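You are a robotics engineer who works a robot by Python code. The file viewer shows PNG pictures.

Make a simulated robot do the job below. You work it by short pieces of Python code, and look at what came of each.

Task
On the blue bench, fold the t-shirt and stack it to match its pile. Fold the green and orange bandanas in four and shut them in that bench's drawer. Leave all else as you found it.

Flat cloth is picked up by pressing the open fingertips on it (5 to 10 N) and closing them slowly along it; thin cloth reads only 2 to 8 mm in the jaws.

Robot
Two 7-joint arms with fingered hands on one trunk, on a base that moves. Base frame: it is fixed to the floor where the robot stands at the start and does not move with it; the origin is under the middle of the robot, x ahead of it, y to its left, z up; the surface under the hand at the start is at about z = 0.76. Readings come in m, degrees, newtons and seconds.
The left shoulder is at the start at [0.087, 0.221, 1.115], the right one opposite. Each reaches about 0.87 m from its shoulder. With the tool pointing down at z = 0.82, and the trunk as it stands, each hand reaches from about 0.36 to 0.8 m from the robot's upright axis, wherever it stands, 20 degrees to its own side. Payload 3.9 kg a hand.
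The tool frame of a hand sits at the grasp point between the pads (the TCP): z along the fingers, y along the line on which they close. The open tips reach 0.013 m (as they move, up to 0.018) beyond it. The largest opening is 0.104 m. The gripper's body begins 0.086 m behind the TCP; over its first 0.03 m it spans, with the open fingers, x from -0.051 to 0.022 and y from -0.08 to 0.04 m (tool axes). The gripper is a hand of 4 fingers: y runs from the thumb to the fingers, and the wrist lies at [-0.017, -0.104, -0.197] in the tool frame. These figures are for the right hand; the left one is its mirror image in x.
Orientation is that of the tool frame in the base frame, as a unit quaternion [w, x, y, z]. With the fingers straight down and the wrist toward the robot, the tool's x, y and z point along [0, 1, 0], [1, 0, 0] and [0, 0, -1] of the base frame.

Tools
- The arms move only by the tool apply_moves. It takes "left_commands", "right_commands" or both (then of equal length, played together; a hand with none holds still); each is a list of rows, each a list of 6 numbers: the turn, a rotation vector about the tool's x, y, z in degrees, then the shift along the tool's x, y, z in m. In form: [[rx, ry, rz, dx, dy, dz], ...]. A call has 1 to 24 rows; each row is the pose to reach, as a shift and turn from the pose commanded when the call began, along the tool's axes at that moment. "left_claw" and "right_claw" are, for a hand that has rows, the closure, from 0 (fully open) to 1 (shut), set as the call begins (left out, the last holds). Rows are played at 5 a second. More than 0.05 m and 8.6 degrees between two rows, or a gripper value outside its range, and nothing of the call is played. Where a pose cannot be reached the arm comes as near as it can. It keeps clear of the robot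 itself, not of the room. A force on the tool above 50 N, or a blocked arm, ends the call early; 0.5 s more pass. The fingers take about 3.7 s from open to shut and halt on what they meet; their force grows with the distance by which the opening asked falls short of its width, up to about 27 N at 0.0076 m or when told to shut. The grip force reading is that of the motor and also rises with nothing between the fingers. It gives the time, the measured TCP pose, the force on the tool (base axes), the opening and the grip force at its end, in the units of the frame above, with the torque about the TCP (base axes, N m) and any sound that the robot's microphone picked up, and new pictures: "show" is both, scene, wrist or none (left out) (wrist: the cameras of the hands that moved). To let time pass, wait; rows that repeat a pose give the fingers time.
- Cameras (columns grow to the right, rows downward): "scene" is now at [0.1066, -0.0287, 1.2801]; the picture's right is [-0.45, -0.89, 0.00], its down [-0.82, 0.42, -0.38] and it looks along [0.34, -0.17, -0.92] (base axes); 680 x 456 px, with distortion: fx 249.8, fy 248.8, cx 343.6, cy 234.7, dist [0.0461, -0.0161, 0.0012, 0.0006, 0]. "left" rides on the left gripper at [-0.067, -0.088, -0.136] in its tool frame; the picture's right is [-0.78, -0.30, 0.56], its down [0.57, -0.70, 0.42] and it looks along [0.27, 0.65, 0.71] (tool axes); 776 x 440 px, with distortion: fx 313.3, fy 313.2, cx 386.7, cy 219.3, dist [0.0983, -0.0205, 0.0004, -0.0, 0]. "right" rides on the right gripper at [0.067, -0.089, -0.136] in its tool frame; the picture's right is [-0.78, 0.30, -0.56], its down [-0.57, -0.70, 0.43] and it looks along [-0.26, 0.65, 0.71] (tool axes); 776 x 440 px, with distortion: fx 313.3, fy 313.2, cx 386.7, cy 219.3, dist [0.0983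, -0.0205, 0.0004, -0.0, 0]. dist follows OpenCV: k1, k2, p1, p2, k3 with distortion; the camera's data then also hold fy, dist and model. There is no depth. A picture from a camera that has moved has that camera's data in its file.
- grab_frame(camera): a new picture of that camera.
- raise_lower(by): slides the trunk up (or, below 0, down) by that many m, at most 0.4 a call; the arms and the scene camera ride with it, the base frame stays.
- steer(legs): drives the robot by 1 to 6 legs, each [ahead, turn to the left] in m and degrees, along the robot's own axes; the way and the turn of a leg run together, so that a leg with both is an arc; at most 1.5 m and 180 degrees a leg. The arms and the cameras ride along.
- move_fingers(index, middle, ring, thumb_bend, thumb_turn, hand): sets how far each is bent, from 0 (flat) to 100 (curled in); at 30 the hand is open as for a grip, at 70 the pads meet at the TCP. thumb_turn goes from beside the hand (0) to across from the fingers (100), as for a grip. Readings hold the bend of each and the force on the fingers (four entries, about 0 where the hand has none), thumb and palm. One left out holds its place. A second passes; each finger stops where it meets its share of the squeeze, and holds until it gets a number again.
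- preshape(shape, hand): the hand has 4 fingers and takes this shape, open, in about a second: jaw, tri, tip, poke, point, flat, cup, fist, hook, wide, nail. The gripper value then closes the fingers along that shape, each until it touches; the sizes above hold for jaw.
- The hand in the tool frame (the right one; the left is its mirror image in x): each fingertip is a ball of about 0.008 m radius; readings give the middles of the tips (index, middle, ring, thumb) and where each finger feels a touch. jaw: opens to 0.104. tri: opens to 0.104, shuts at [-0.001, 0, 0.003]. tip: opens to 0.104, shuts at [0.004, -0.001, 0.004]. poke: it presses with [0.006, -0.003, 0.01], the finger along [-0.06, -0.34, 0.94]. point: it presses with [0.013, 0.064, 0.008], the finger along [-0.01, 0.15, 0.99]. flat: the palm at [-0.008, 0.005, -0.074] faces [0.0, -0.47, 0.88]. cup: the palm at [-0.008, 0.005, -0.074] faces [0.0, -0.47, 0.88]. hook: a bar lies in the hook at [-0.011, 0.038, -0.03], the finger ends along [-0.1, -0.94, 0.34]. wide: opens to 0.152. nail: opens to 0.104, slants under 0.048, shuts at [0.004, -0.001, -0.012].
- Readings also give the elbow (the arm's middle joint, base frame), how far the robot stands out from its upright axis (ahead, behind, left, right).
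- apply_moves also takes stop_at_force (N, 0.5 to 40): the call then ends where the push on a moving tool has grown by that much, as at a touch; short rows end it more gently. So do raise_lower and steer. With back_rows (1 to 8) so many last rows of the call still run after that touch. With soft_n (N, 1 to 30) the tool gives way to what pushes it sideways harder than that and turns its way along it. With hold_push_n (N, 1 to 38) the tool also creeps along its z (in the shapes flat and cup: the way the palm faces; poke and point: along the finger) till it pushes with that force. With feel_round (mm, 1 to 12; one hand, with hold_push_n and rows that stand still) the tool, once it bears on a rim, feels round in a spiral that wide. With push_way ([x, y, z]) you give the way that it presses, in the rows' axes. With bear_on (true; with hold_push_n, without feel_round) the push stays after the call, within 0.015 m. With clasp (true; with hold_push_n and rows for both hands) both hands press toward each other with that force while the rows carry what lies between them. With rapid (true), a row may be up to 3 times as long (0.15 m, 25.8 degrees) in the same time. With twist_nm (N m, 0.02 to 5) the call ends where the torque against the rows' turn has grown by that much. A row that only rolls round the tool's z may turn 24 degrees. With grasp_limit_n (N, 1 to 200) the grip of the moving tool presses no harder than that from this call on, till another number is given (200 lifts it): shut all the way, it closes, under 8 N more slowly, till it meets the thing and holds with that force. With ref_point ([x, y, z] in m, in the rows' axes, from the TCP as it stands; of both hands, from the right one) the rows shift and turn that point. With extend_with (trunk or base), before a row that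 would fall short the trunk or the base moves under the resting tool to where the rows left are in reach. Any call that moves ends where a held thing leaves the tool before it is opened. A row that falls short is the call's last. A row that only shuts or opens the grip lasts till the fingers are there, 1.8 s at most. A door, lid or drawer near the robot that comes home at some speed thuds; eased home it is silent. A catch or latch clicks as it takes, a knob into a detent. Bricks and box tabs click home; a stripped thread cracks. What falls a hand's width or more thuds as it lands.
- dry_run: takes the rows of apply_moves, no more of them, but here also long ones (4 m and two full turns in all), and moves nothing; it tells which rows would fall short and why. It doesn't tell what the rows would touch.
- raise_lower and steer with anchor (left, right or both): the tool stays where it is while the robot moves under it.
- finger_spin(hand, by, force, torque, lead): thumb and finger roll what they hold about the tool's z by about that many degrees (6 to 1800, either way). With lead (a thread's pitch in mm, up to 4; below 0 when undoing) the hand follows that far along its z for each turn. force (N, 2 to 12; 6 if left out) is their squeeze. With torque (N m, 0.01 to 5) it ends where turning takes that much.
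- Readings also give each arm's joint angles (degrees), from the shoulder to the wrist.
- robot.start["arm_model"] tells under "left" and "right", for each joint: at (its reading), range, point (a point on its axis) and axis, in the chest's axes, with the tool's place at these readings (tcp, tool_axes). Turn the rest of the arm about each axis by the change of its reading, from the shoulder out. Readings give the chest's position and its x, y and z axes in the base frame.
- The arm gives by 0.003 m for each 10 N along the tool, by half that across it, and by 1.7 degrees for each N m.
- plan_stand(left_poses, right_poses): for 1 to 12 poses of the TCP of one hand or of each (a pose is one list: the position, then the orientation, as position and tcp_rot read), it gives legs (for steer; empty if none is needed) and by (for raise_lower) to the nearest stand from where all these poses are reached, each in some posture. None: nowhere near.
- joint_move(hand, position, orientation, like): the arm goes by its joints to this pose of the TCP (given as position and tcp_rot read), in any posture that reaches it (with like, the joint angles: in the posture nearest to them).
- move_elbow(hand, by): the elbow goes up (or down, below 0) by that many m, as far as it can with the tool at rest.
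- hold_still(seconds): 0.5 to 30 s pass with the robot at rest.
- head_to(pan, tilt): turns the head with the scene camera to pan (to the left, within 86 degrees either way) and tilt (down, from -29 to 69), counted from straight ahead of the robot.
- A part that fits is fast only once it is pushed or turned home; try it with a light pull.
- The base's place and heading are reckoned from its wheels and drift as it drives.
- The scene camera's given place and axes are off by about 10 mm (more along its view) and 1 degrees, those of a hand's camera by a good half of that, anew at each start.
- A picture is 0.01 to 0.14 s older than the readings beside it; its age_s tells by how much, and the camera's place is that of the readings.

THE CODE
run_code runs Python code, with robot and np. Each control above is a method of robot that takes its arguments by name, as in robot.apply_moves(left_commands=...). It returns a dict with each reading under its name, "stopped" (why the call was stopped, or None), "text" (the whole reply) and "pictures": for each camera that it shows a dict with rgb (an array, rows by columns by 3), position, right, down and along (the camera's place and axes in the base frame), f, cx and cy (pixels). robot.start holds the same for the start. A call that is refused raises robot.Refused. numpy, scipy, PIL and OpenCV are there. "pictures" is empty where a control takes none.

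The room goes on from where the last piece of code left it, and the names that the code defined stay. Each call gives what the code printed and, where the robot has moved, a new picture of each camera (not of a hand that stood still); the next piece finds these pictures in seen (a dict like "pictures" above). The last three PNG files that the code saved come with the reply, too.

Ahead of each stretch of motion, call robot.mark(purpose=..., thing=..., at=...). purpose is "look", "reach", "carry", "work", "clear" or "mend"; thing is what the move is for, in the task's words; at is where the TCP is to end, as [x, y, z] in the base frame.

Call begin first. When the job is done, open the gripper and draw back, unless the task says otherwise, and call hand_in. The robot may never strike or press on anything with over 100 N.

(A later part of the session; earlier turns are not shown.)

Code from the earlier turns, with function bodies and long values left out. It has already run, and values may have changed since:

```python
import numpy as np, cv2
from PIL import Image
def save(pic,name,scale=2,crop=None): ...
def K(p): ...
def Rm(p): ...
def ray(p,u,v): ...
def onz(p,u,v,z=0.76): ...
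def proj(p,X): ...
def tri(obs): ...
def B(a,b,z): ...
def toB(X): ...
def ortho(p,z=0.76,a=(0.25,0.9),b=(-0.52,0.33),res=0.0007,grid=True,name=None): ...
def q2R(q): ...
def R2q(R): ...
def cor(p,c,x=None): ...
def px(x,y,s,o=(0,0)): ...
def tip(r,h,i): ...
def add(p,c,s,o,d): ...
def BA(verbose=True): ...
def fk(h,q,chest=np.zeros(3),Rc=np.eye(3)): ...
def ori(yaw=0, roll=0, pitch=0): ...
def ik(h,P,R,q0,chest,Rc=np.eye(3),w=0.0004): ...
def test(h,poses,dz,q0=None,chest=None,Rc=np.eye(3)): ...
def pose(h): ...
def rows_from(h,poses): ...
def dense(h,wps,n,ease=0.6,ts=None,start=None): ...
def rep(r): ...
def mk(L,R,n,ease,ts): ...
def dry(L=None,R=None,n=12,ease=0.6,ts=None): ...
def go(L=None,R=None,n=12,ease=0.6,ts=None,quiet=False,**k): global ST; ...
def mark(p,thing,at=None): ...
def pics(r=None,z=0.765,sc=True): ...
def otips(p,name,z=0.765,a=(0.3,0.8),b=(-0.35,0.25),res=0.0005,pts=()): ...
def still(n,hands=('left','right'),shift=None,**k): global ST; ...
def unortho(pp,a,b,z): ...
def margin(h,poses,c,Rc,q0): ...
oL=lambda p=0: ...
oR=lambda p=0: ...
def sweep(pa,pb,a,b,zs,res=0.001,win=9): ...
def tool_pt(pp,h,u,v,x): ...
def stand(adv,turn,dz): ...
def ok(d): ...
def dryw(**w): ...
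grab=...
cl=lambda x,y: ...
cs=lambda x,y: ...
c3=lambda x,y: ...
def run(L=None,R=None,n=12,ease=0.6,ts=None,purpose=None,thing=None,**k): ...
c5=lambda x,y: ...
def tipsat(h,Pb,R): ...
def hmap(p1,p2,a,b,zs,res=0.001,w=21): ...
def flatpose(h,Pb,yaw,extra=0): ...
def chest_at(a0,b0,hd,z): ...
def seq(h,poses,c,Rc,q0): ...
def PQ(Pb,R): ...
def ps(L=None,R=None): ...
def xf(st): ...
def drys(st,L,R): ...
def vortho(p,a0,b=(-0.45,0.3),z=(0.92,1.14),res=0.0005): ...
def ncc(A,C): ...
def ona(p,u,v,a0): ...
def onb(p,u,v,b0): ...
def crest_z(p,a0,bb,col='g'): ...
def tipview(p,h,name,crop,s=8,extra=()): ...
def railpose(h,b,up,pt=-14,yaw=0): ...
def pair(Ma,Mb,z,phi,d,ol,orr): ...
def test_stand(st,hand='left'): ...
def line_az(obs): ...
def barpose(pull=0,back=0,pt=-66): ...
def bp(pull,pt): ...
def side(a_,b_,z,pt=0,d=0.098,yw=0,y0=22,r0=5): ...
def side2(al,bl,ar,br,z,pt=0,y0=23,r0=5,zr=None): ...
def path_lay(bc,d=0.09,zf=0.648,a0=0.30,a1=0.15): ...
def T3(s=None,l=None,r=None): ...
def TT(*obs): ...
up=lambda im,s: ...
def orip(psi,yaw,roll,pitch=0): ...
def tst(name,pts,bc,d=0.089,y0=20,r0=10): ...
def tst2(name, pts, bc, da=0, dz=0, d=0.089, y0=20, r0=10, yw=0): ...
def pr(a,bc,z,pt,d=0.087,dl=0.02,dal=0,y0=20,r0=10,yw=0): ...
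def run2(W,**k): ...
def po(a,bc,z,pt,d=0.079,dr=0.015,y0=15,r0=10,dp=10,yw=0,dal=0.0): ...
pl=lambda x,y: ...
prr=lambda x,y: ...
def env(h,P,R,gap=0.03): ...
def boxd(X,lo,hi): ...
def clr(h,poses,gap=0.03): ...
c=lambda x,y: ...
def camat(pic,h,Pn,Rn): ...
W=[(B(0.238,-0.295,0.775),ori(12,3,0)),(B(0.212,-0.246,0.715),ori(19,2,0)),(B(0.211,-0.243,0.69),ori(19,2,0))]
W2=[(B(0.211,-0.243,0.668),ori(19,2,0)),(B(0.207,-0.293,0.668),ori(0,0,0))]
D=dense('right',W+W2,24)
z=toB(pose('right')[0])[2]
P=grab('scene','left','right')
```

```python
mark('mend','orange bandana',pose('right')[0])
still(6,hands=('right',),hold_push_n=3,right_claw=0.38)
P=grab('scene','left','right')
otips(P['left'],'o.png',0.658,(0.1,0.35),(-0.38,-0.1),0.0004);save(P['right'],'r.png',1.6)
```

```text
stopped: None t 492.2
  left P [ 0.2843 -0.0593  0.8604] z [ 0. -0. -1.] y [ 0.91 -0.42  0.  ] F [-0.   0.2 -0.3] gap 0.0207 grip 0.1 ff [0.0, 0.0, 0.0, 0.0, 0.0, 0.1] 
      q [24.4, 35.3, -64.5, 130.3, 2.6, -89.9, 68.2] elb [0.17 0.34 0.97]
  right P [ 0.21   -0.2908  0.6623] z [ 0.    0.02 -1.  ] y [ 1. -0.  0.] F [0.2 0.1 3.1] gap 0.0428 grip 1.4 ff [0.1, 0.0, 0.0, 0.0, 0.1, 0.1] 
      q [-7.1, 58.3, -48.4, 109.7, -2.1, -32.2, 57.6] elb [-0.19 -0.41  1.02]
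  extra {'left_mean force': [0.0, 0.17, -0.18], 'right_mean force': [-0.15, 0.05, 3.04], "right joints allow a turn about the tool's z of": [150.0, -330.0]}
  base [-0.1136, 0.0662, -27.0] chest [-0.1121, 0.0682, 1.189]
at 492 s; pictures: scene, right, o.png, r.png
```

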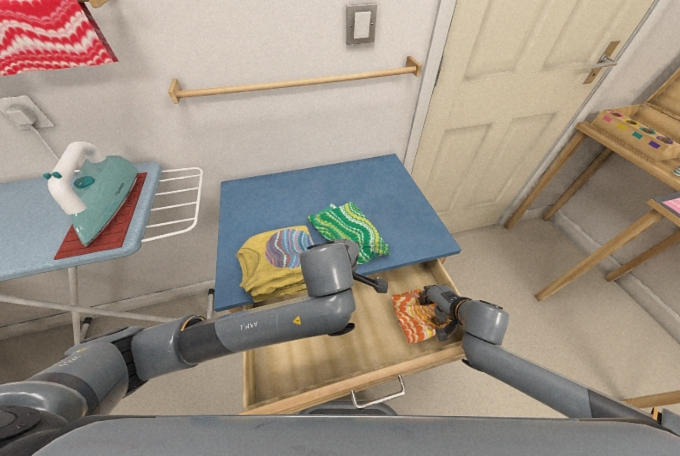

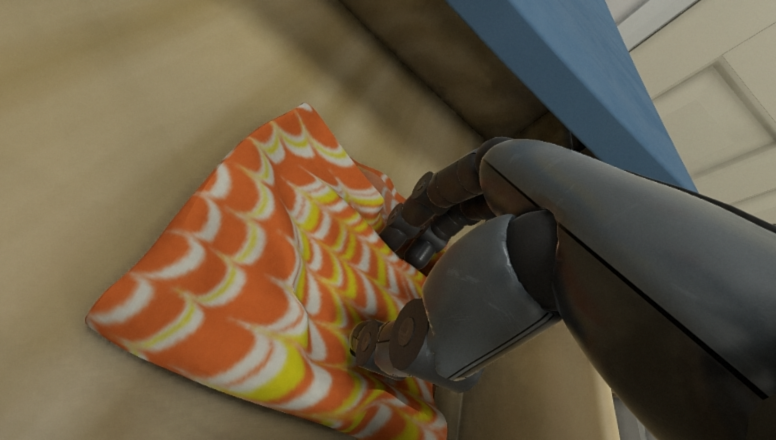

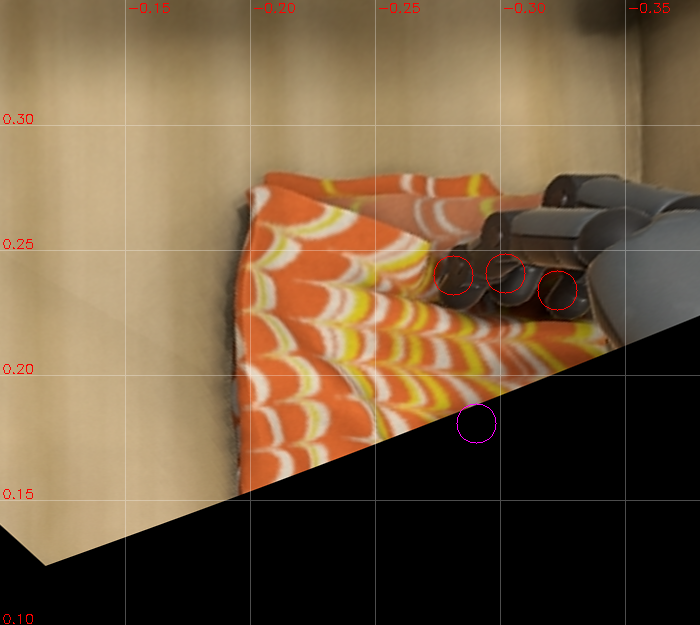

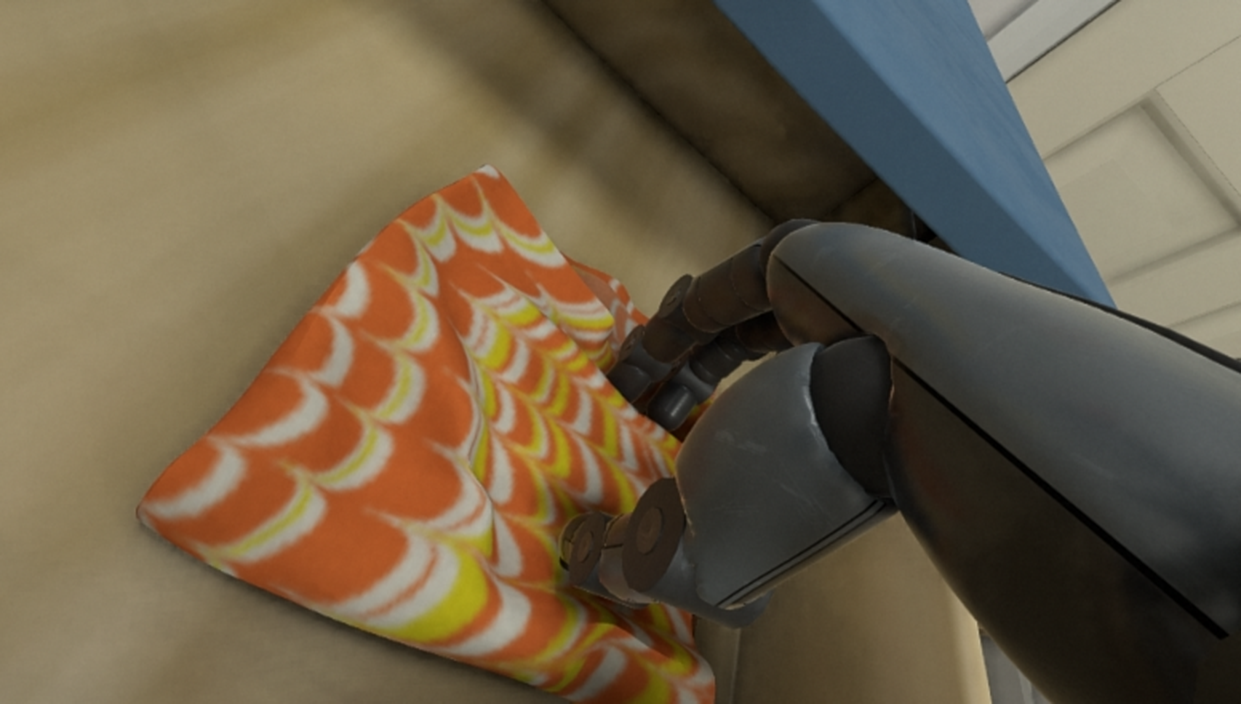

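```python
still(6,hands=('right',),hold_push_n=1,right_claw=0.33)
P=grab('scene','left','right')
otips(P['left'],'o.png',0.658,(0.1,0.35),(-0.38,-0.1),0.0004);save(P['right'],'r.png',1.6)
```

```text
stopped: None t 494.5
  left P [ 0.2845 -0.0594  0.8603] z [ 0. -0. -1.] y [ 0.91 -0.42  0.  ] F [-0.   0.2 -0.4] gap 0.0207 grip 0.0 ff [0.0, 0.0, 0.1, 0.0, 0.0, 0.0] 
      q [24.4, 35.3, -64.5, 130.3, 2.6, -89.9, 68.2] elb [0.17 0.34 0.97]
  right P [ 0.2101 -0.2911  0.6627] z [ 0.    0.02 -1.  ] y [ 1. -0.  0.] F [0.3 0.1 1.5] gap 0.0666 grip 11.8 ff [0.1, 0.0, 0.0, 0.0, 0.1, 0.0] 
      q [-7.2, 58.3, -48.3, 109.8, -2.3, -32.2, 57.6] elb [-0.19 -0.41  1.02]
  extra {'left_mean force': [-0.01, 0.18, -0.2], 'right_mean force': [-0.02, -0.02, 1.99], "right joints allow a turn about the tool's z of": [150.0, -330.0]}
  base [-0.1136, 0.0662, -27.0] chest [-0.112, 0.068, 1.189]
at 495 s; pictures: scene, right, o.png, r.png
```

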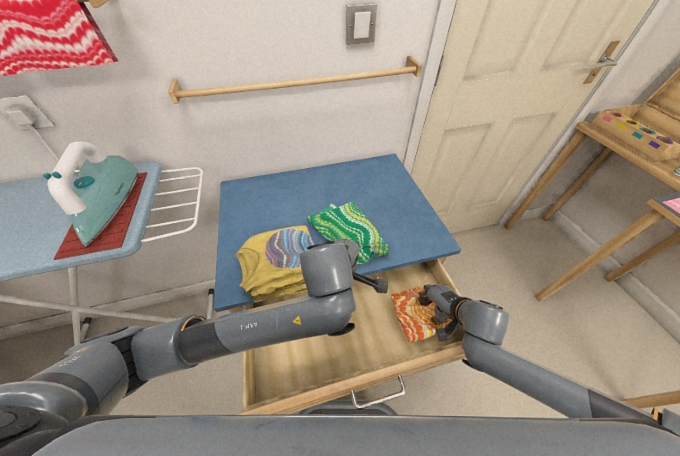

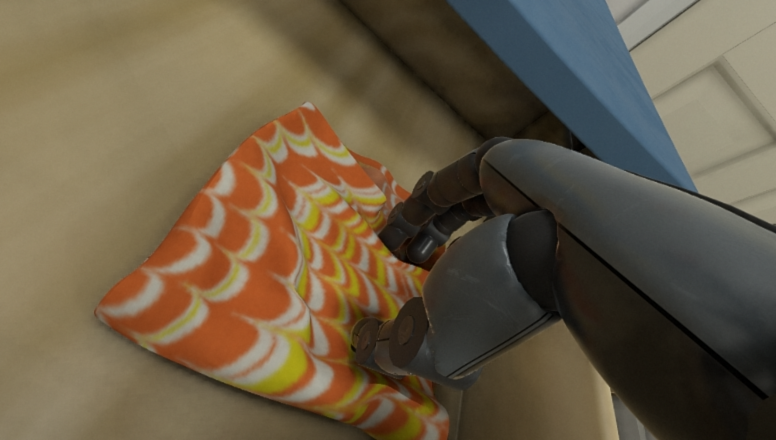

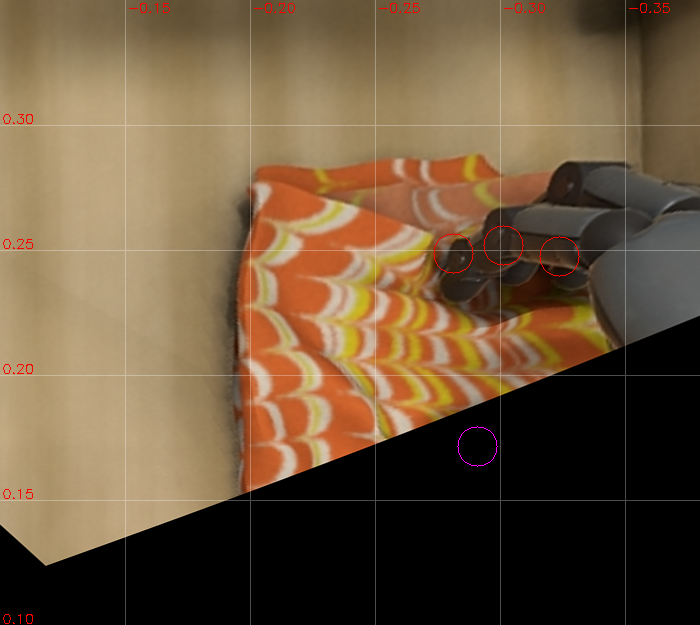

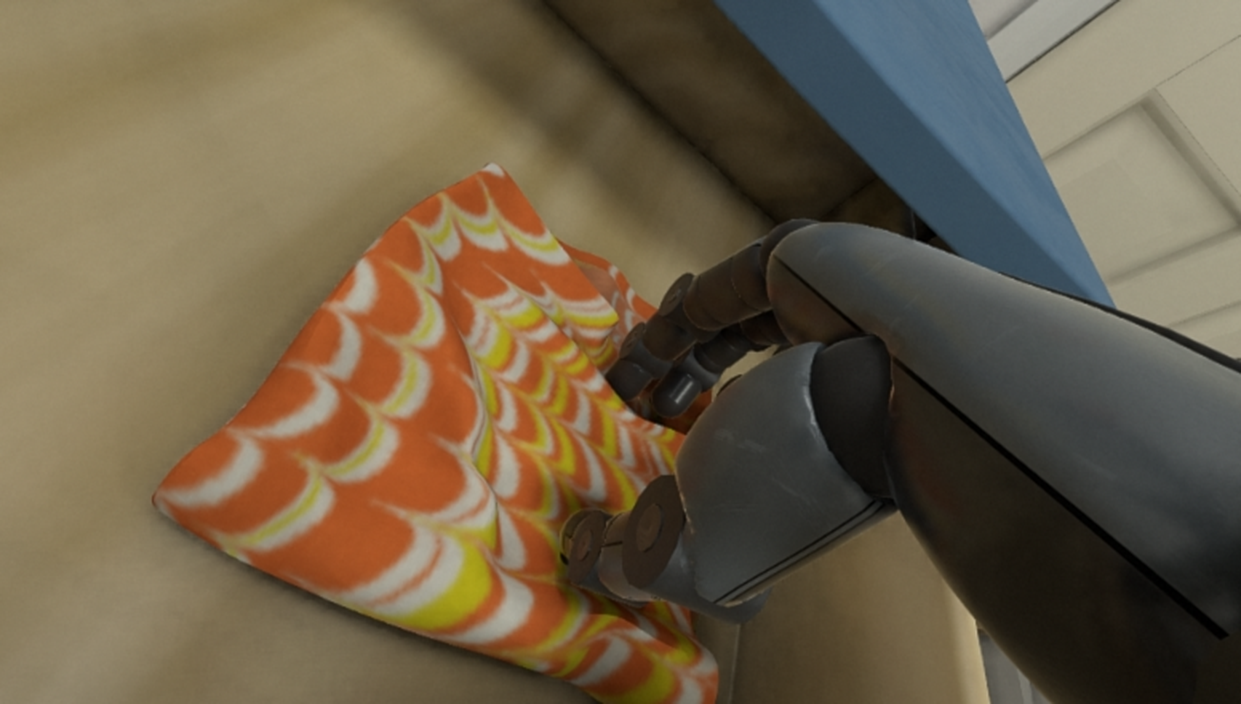

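```python
r=robot.grab_frame(camera='right');print({k:r[k] for k in r if 'right_' in k and k not in('pictures',)})
P=grab('scene','left','right')
otips(P['left'],'o.png',0.658,(0.1,0.35),(-0.38,-0.1),0.0004);save(P['right'],'r.png',1.6)
```

```text
{}
at 496 s; pictures: o.png, r.png
```

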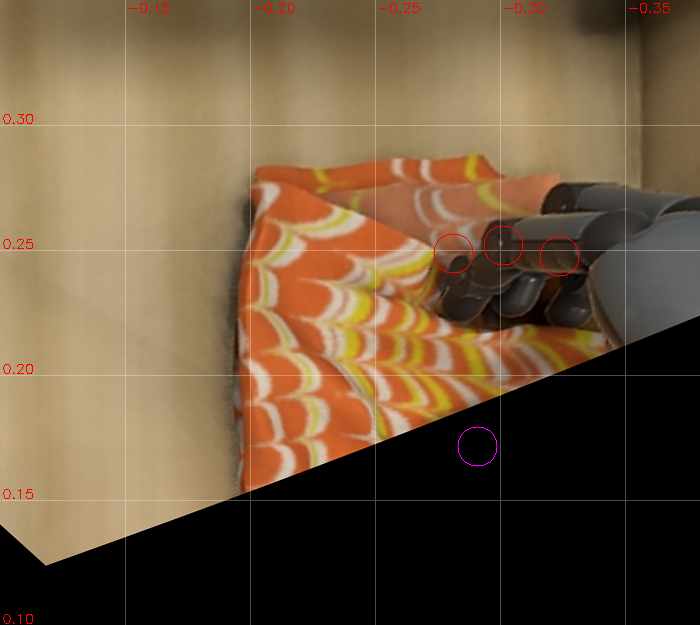

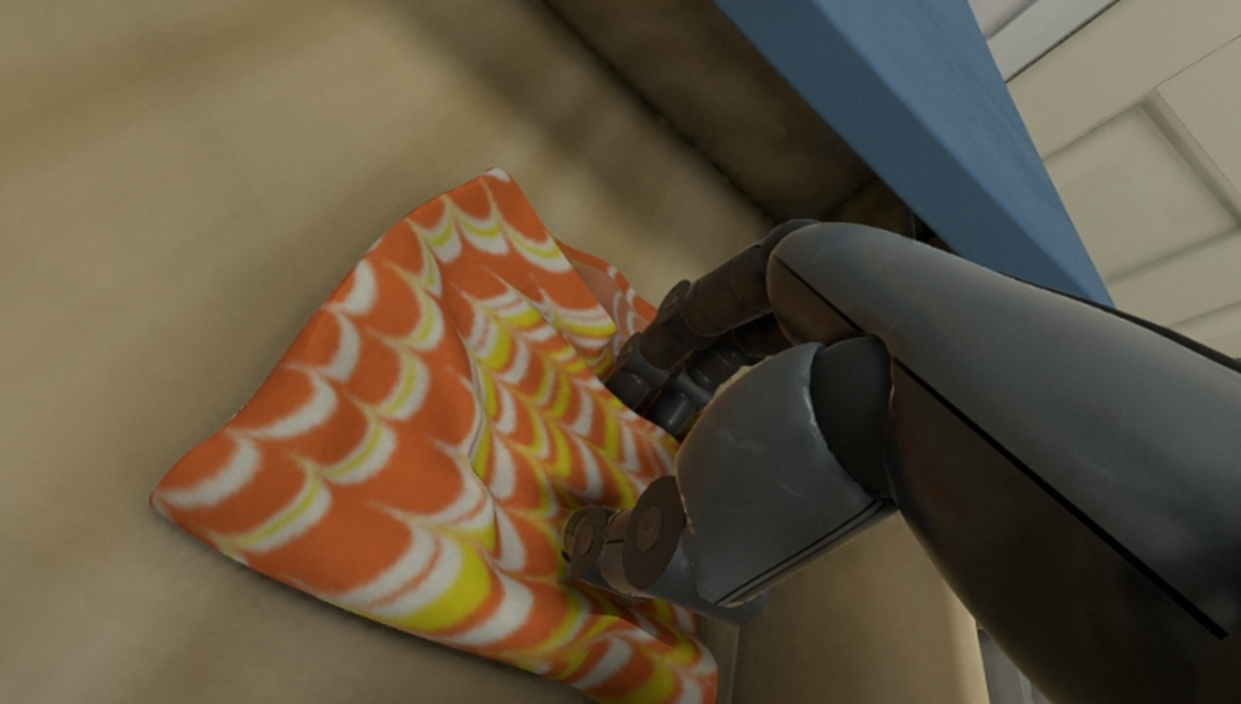

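```python
run(None,[(B(0.213,-0.291,0.685),ori(0,1,0)),(B(0.215,-0.292,0.72),ori(0,1,0))],n=8,purpose='clear',thing='orange bandana',right_claw=0.4)
P=grab('scene','left','right')
otips(P['left'],'o.png',0.658,(0.1,0.35),(-0.38,-0.1),0.0004);save(P['right'],'r.png',1.6)
```

```text
stopped: None t 497.5
  left P [ 0.2846 -0.0595  0.8603] z [ 0. -0. -1.] y [ 0.91 -0.42  0.  ] F [-0.   0.1 -0.1] gap 0.0207 grip 0.1 ff [0.0, 0.1, 0.0, 0.0, 0.1, 0.0] 
      q [24.4, 35.3, -64.5, 130.3, 2.6, -89.9, 68.2] elb [0.17 0.34 0.97]
  right P [ 0.2149 -0.2917  0.7191] z [ 0.    0.02 -1.  ] y [1. 0. 0.] F [0.2 0.  0. ] gap 0.0599 grip 0.1 ff [0.0, 0.1, 0.1, 0.1, 0.0, 0.0] 
      q [-6.5, 66.0, -46.1, 120.5, 4.2, -37.6, 57.4] elb [-0.19 -0.44  1.05]
  extra {"right joints allow a turn about the tool's z of": [130.0, -40.0]}
  base [-0.1136, 0.0662, -27.0] chest [-0.1119, 0.0679, 1.189]
at 498 s; pictures: scene, right, o.png, r.png
```

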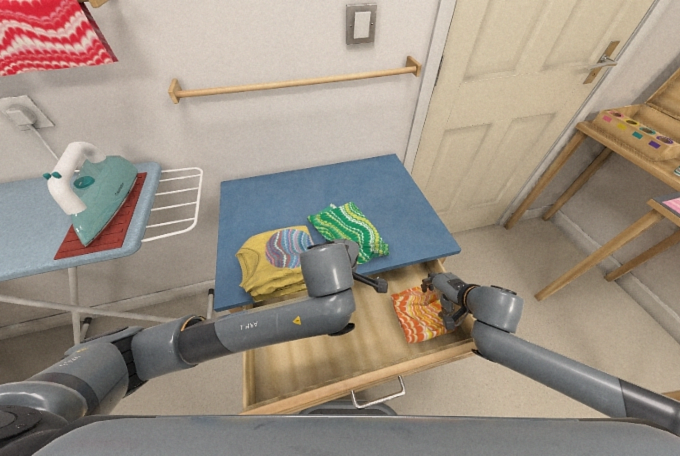

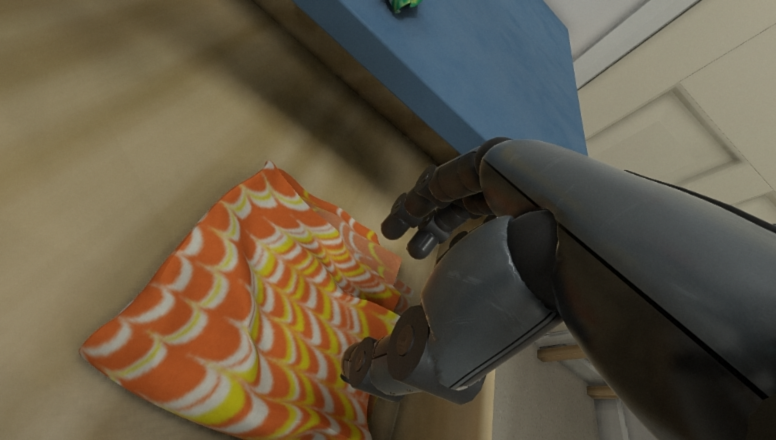

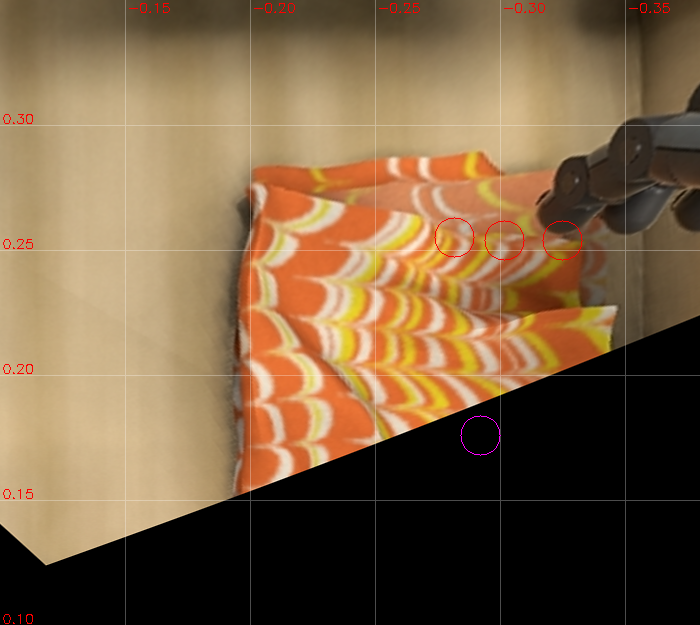

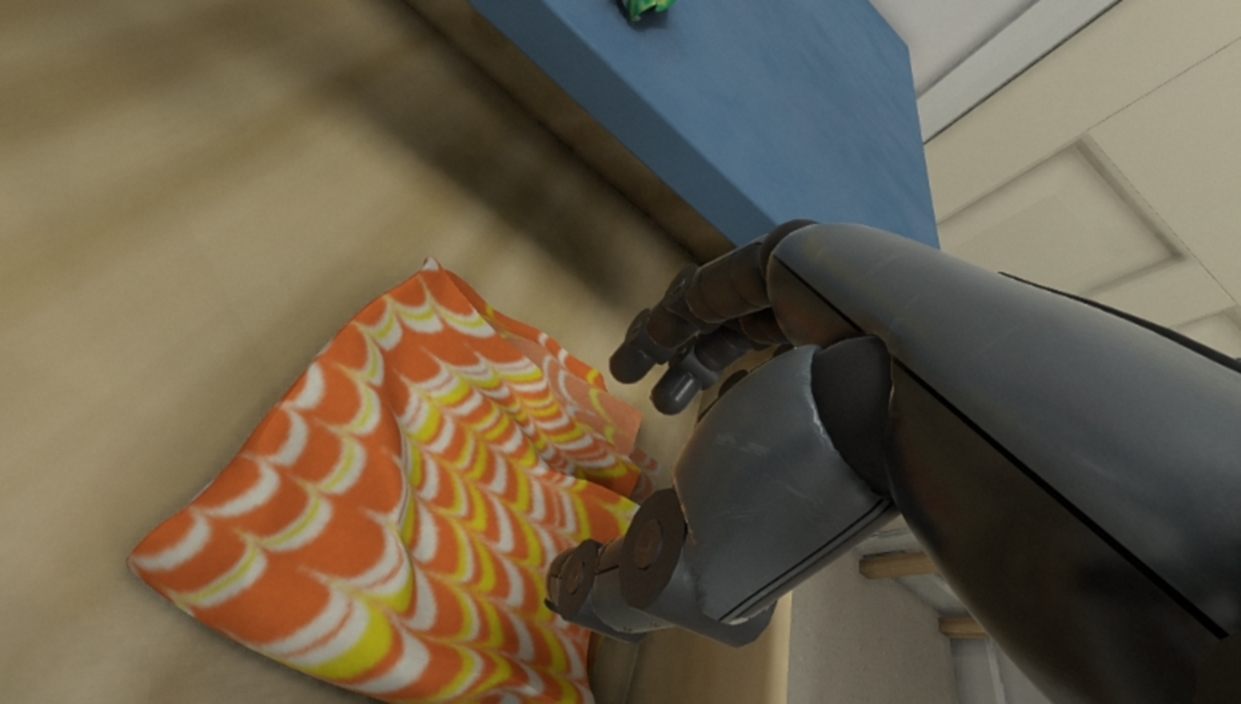

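```python
o=ori(0,-4,0)
W=[(B(0.192,-0.298,0.70),o),(B(0.188,-0.299,0.682),o)]
W2=[(B(0.197,-0.299,0.670),o),(B(0.23,-0.299,0.669),o),(B(0.262,-0.299,0.669),o),(B(0.268,-0.297,0.70),o),(B(0.262,-0.29,0.77),ori(5,0,0))]
print(clr('right',dense('right',W+W2,24),0.0))
run(None,W,n=10,purpose='mend',thing='orange bandana',right_claw=1.0)
run(None,W2,n=18,ts=[0.14,0.38,0.62,0.78,1],ease=0.3,purpose='mend',thing='orange bandana')
P=grab('scene','left','right')
a=ortho(P['left'],0.658,(0.1,0.35),(-0.38,-0.1),0.0004);b=ortho(P['right'],0.658,(0.1,0.35),(-0.38,-0.1),0.0004)
Image.fromarray(np.hstack([a,b])).save('o.png');save(P['right'],'r.png',1.6)
```

```text
{'edge': np.float64(0.013), 'front': np.float64(0.022), 'rwall': np.float64(0.014), 'pile': np.float64(0.262)}
stopped: None t 500.0
  left P [ 0.2845 -0.0596  0.8603] z [ 0. -0. -1.] y [ 0.91 -0.42  0.  ] F [-0.2  0.3 -0.1] gap 0.0207 grip 0.0 ff [0.0, 0.1, 0.0, 0.0, 0.1, 0.0] 
      q [24.4, 35.3, -64.5, 130.3, 2.6, -89.9, 68.2] elb [0.17 0.34 0.97]
  right P [ 0.1873 -0.2997  0.6823] z [-0.01 -0.07 -1.  ] y [ 1.    0.01 -0.01] F [-0.   0.1  0.2] gap 0.0 grip 0.1 ff [0.0, 0.0, 0.1, 0.0, 0.0, 0.0] 
      q [-11.7, 61.6, -46.3, 115.9, -6.7, -37.1, 57.9] elb [-0.21 -0.42  1.03]
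  extra {"right joints allow a turn about the tool's z of": [140.0, -50.0]}
  base [-0.1136, 0.0662, -27.0] chest [-0.112, 0.0678, 1.189]
stopped: None t 504.1
  left P [ 0.2846 -0.0595  0.8602] z [ 0. -0. -1.] y [ 0.91 -0.42  0.  ] F [-0.1  0.2 -0.4] gap 0.0207 grip 0.1 ff [0.0, 0.1, 0.0, 0.1, 0.1, 0.1] 
      q [24.4, 35.3, -64.5, 130.2, 2.5, -89.9, 68.2] elb [0.17 0.34 0.97]
  right P [ 0.2619 -0.2902  0.7705] z [-0. -0. -1.] y [ 1.    0.08 -0.  ] F [ 0.2 -0.4  0.2] gap 0.0 grip 3.0 ff [0.0, 0.0, 0.0, 0.0, 0.0, 0.0] 
      q [5.5, 69.9, -47.8, 123.9, 18.5, -42.0, 49.8] elb [-0.14 -0.45  1.07]
  extra {"right joints allow a turn about the tool's z of": [120.0, -30.0]}
  base [-0.1136, 0.0662, -27.0] chest [-0.1118, 0.0679, 1.1893]
at 504 s; pictures: scene, right, o.png, r.png
```

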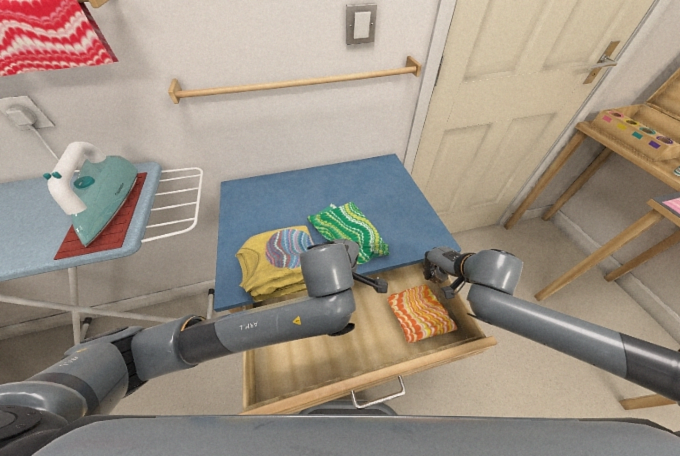

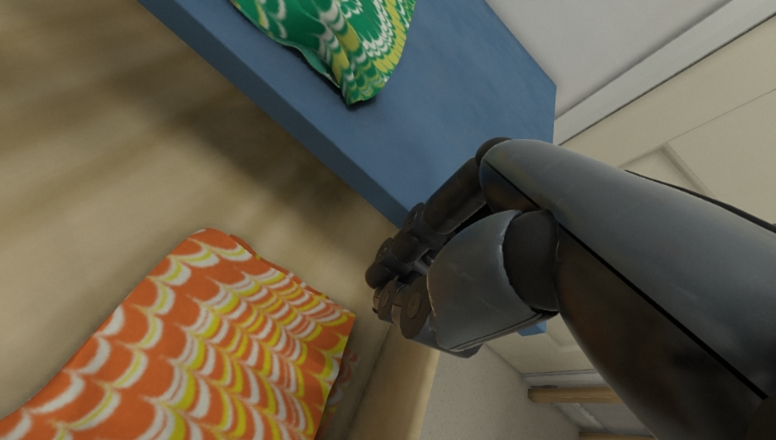

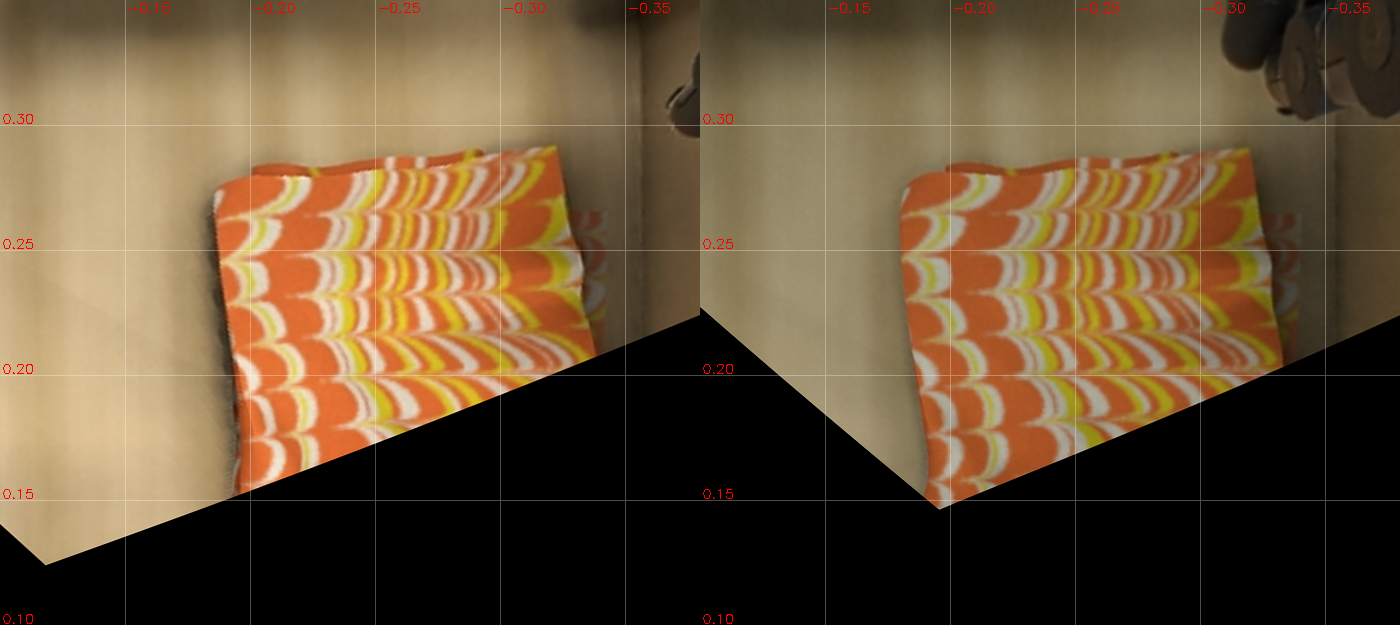

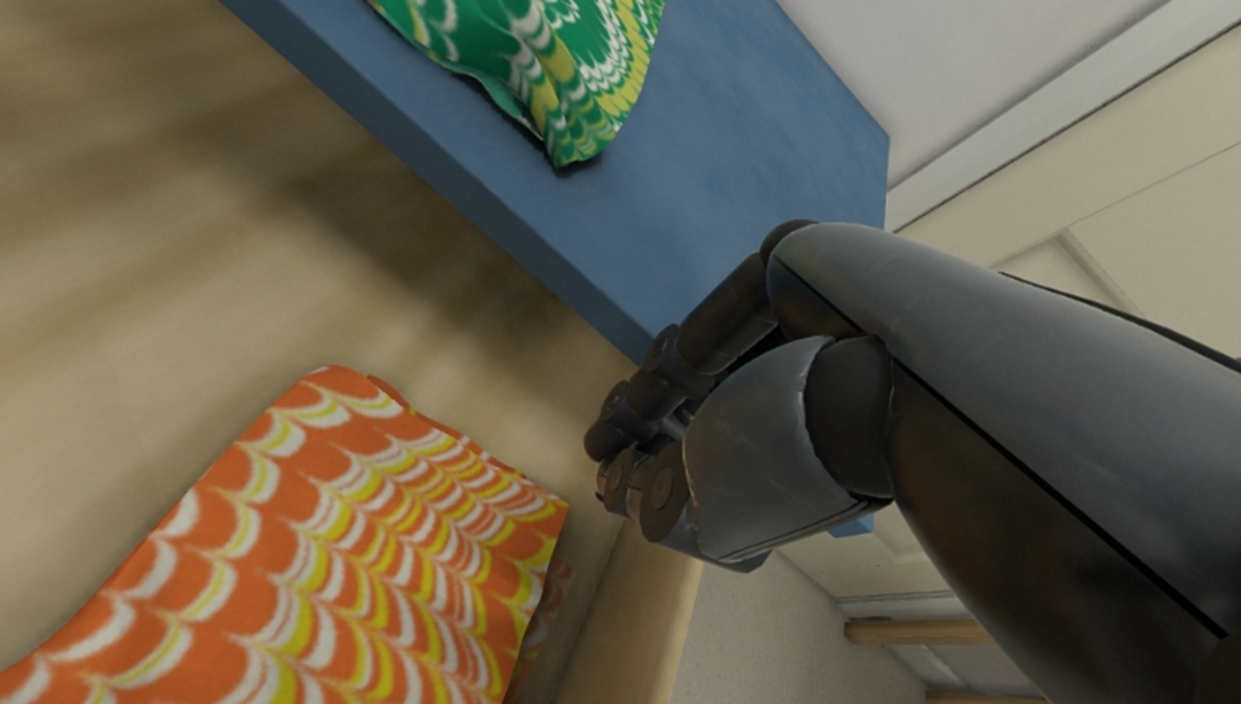

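```python
PG=P
def seq(far,near):
    out=[]
    for (bf,bn,z) in [(-0.155,-0.205,0.775),(-0.15,-0.17,0.93),(-0.24,-0.24,1.06),(-0.2,-0.2,1.03),(-0.07,-0.07,0.9),(-0.16,-0.16,0.85),(-0.225,-0.225,0.78)]:
        out.append((B(0.6,bf,z),B(0.375,bn,z)))
    return out
S=seq(0,0)
for name,yl,yr in [('Rfar',-23,23),('Rfar',-60,60),('Rfar',-90,60),('Lfar',-23,23),('Lfar',-60,23)]:
    if name=='Rfar':
        L=[(B(0.33,-0.12,0.86),ori(yl,-5,0))]+[(s[1],ori(yl,-5,0)) for s in S];R=[(B(0.45,-0.3,0.86),ori(yr,5,0))]+[(s[0],ori(yr,5,0)) for s in S]
    else:
        L=[(B(0.45,-0.08,0.9),ori(yl,-5,0))]+[(s[0],ori(yl,-5,0)) for s in S];R=[(B(0.3,-0.28,0.83),ori(yr,5,0))]+[(s[1],ori(yr,5,0)) for s in S]
    print(name,yl,yr);d=robot.dry_run(left_commands=rows_from('left',L),right_commands=rows_from('right',R));print(d['text'][:700])
save(P['right'],'r.png',6,(260,0,430,130));save(P['left'],'l.png',8,(400,100,500,190))
```

```text
Rfar -23 23
right hand would fall short: row 2, 8 (row 2: the arm is stretched; short by 0.007 m and 0.0 degrees; the last pose is in reach with the trunk moved by -0.05 m; with extend_with the robot looks for a place from which the rows are in reach)
left fingertips at the last pose, as now bent (base frame): [[0.331, -0.314, 0.778], [0.342, -0.299, 0.776], [0.353, -0.282, 0.778], [0.305, -0.286, 0.777]]
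right fingertips at the last pose, as now bent (base frame): [[0.545, -0.334, 0.778], [0.55, -0.352, 0.777], [0.551, -0.371, 0.779], [0.536, -0.346, 0.78]]
Rfar -60 60
left hand would fall short: row 4 (row 4: the arm would meet the other arm; short by 0.057 m and 0.0 degrees; another posture of the arm reaches the last pose; with extend_with the robot looks for a place from which the rows are in reach)
right hand would fall short: row 2, 3, 4, 5, 6, 7, 8 (row 2: the arm is stretched; short by 0.091 m and 0.0 degrees; no clear posture reaches the last pose from here; it does with the base 0.1 m ahead and 0.0 to the left and the trunk moved by -0.15; with extend_with the robot looks for a place from which the rows are in reach)
left fingertips at the last pose, as now bent (base frame): [[0.319, -0.317, 0.778], [0.337, -0.311, 0.777], [0.356, -0.305, 0.779]
Rfar -90 60
left hand would fall short: row 4 (row 4: the arm would meet the other arm; short by 0.049 m and 0.0 degrees; another posture of the arm reaches the last pose; with extend_with the robot looks for a place from which the rows are in reach)
right hand would fall short: row 2, 3, 4, 5, 6, 7, 8 (row 2: the arm is stretched; short by 0.091 m and 0.0 degrees; no clear posture reaches the last pose from here; it does with the base 0.1 m ahead and 0.0 to the left and the trunk moved by -0.15; with extend_with the robot looks for a place from which the rows are in reach)
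left fingertips at the last pose, as now bent (base frame): [[0.309, -0.313, 0.778], [0.328, -0.317, 0.778], [0.348, -0.321, 0.781]
Lfar -23 23
left hand would fall short: row 8 (row 8: the arm is stretched; short by 0.034 m and 0.0 degrees; the last pose is in reach with the trunk moved by -0.1 m; with extend_with the robot looks for a place from which the rows are in reach)
left fingertips at the last pose, as now bent (base frame): [[0.551, -0.36, 0.778], [0.562, -0.345, 0.776], [0.574, -0.328, 0.777], [0.525, -0.333, 0.777]]
right fingertips at the last pose, as now bent (base frame): [[0.325, -0.288, 0.777], [0.33, -0.306, 0.776], [0.331, -0.325, 0.778], [0.316, -0.3, 0.779]]
Lfar -60 23
left hand would fall short: row 2, 4, 8 (row 2: the arm is stretched; short by 0.009 m and 0.0 degrees; the last pose is in reach with the trunk moved by -0.2 m; with extend_with the robot looks for a place from which the rows are in reach)
left fingertips at the last pose, as now bent (base frame): [[0.539, -0.363, 0.778], [0.557, -0.357, 0.777], [0.576, -0.351, 0.779], [0.535, -0.325, 0.776]]
right fingertips at the last pose, as now bent (base frame): [[0.325, -0.288, 0.777], [0.33, -0.306, 0.776], [0.331, -0.325, 0.778], [0.316, -0.3, 0.779]]
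at 504 s; pictures: scene, r.png, l.png
```

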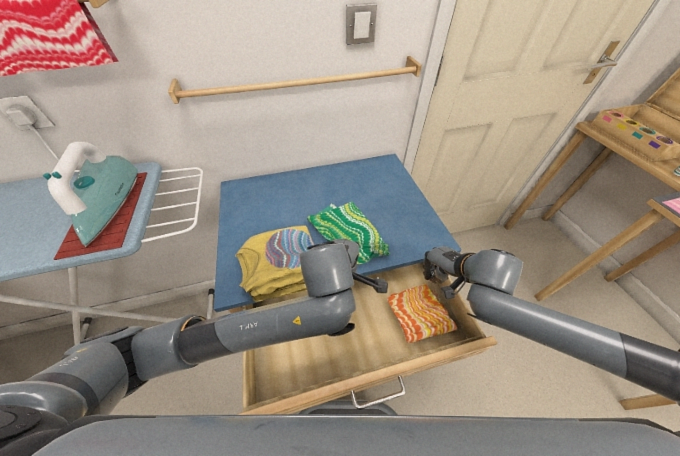

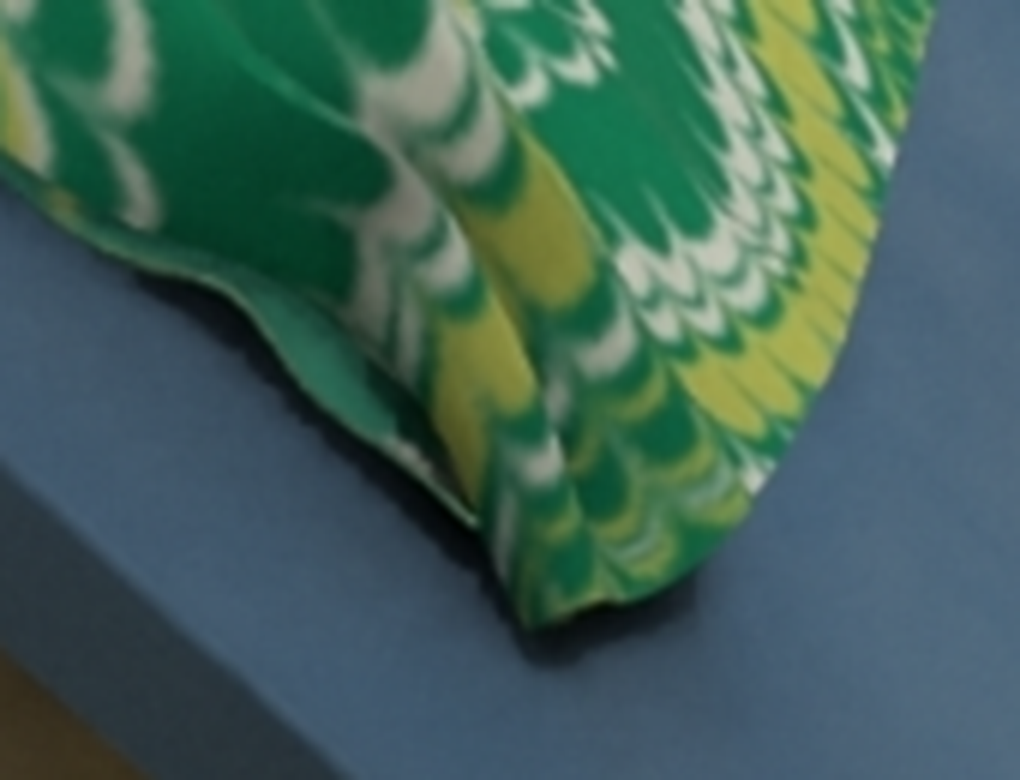

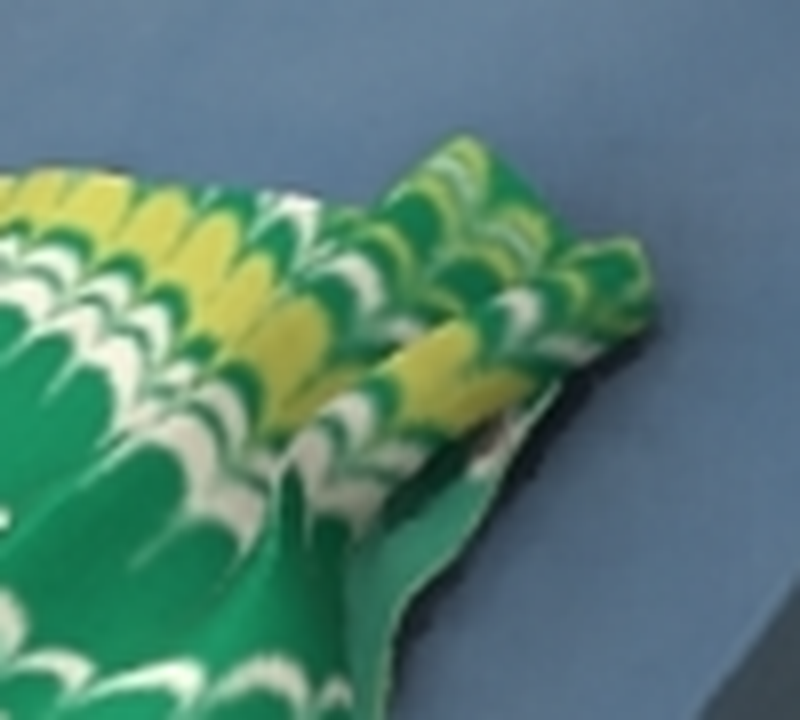

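```python
def tst(L,R,dz=0):
    L=[(p+np.array([0,0,dz]),r) for p,r in L];R=[(p+np.array([0,0,dz]),r) for p,r in R]
    d=robot.dry_run(left_commands=rows_from('left',L),right_commands=rows_from('right',R))
    print('  dz',dz,[l[:260] for l in d['text'].split('\n') if 'fingertips' not in l])
far=lambda y,r:[(B(0.45,-0.15+(0.06 if y<0 else -0.12),0.88),ori(y,r,0)),(B(0.59,-0.155,0.774),ori(y*0.5,0,0)),(B(0.585,-0.11,0.86),ori(y,r,-15)),(B(0.60,-0.085,0.777),ori(y+10,r,-18)),(B(0.61,-0.225,0.777),ori(y-10,r,-20))]
near=lambda y,r:[(B(0.32,-0.2+(0.1 if y<0 else -0.06),0.83),ori(y,r,0)),(B(0.368,-0.195,0.775),ori(y,r,0)),(B(0.368,-0.195,0.775),ori(y,r,0)),(B(0.368,-0.195,0.775),ori(y,r,0)),(B(0.355,-0.23,0.775),ori(y-10,r,0))]
for dz in (0,0.06,0.1):
    print('Rfar');tst(near(-30,-5),far(20,0),dz)
    print('Lfar');tst(far(-15,0),near(30,5),dz)
    W=[po(0.36,-0.165,0.774,0,d=0.1,dr=0,y0=15,r0=5,dp=0),po(0.46,-0.165,0.89,-15,d=0.1,dr=0,y0=15,r0=5,dp=0),po(0.61,-0.165,0.785,-25,d=0.1,dr=0,y0=15,r0=5,dp=0),po(0.49,-0.165,0.775,0,d=0.085,dr=0,y0=15,r0=7,dp=0),po(0.3,-0.13,0.79,-20,d=0.085,dr=0,y0=15,r0=7,dp=0),po(0.24,-0.12,0.75,-20,d=0.085,dr=0,y0=15,r0=7,dp=0),po(0.18,-0.11,0.67,-8,d=0.085,dr=0,y0=15,r0=7,dp=0)]
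    print('fold2');tst([w[0] for w in W],[w[1] for w in W],dz)
```

```text
Rfar
  dz 0 ['right hand would fall short: row 4 (row 4: the arm would meet the other arm; short by 0.011 m and 1.0 degrees; another posture of the arm reaches the last pose; with extend_with the robot looks for a place from which the rows are in reach)']
Lfar
  dz 0 ['left hand would fall short: row 5 (row 5: the arm is stretched; short by 0.021 m and 3.0 degrees; the last pose is in reach with the trunk moved by -0.05 m; with extend_with the robot looks for a place from which the rows are in reach)']
fold2
  dz 0 ['every row is in reach']
Rfar
  dz 0.06 ['right hand would fall short: row 4 (row 4: the arm would meet the other arm; short by 0.011 m and 1.0 degrees; another posture of the arm reaches the last pose; with extend_with the robot looks for a place from which the rows are in reach)']
Lfar
  dz 0.06 ['every row is in reach']
fold2
  dz 0.06 ['every row is in reach']
Rfar
  dz 0.1 ['right hand would fall short: row 4 (row 4: the arm would meet the other arm; short by 0.01 m and 1.0 degrees; another posture of the arm reaches the last pose; with extend_with the robot looks for a place from which the rows are in reach)']
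Lfar
  dz 0.1 ['every row is in reach']
fold2
  dz 0.1 ['every row is in reach']
at 504 s; pictures: scene
```

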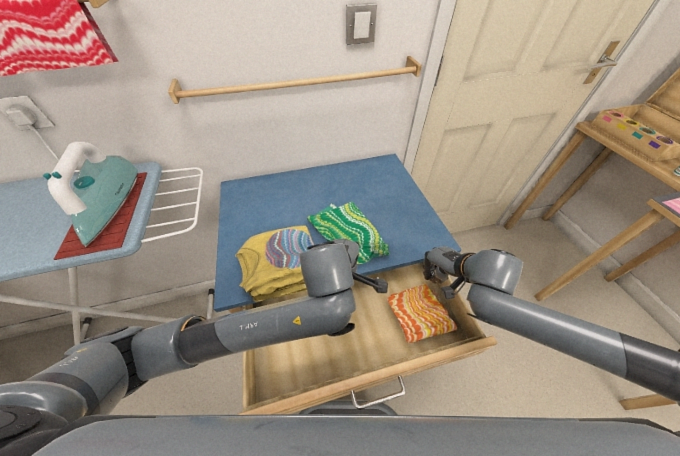

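```python
L=[(B(0.43,-0.08,0.885),ori(-12,0,-5)),(B(0.575,-0.14,0.83),ori(2,0,-3)),(B(0.597,-0.147,0.795),ori(5,0,0))]
R=[(B(0.275,-0.28,0.80),ori(15,2,0)),(B(0.34,-0.235,0.815),ori(30,4,0)),(B(0.36,-0.21,0.805),ori(35,5,0))]
print(clr('right',dense('right',R,16),0.0),clr('left',dense('left',L,16),0.04))
run(L,R,n=16,purpose='reach',thing='green bandana',left_claw=0.6)
P=grab('scene','left','right');G1=P
otips(P['left'],'l.png',0.764,(0.45,0.7),(-0.28,0.04),0.0004);save(P['right'],'r.png',1.6);save(P['left'],'l2.png',1.6)
```

```text
{'edge': np.float64(0.028), 'front': np.float64(0.139), 'rwall': np.float64(0.052), 'pile': np.float64(0.17)} {'edge': np.float64(0.022), 'front': np.float64(0.198), 'rwall': np.float64(0.212), 'pile': np.float64(0.03)}
stopped: None t 507.9
  left P [ 0.5975 -0.1465  0.7958] z [ 0.  0. -1.] y [1.   0.09 0.  ] F [-0.1  0.3 -0.2] gap 0.0398 grip 0.0 ff [0.0, 0.0, 0.0, 0.0, 0.0, 0.0] 
      q [65.2, -3.6, -57.4, 23.9, 19.8, -57.2, 74.2] elb [0.23 0.08 1.07]
  right P [ 0.36   -0.209   0.8053] z [ 0.    0.09 -1.  ] y [0.82 0.57 0.06] F [0.1 0.2 0.3] gap 0.0 grip 3.1 ff [0.0, 0.0, 0.0, 0.0, 0.1, 0.0] 
      q [36.3, 62.2, -60.8, 112.2, 61.2, -36.5, 7.8] elb [-0.02 -0.45  1.08]
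  extra {"left joints allow a turn about the tool's z of": [60.0, 0.0], "right joints allow a turn about the tool's z of": [80.0, -120.0]}
  base [-0.1136, 0.0662, -27.0] chest [-0.1116, 0.0683, 1.1888]
at 508 s; pictures: scene, right, left, l.png, r.png, l2.png
```

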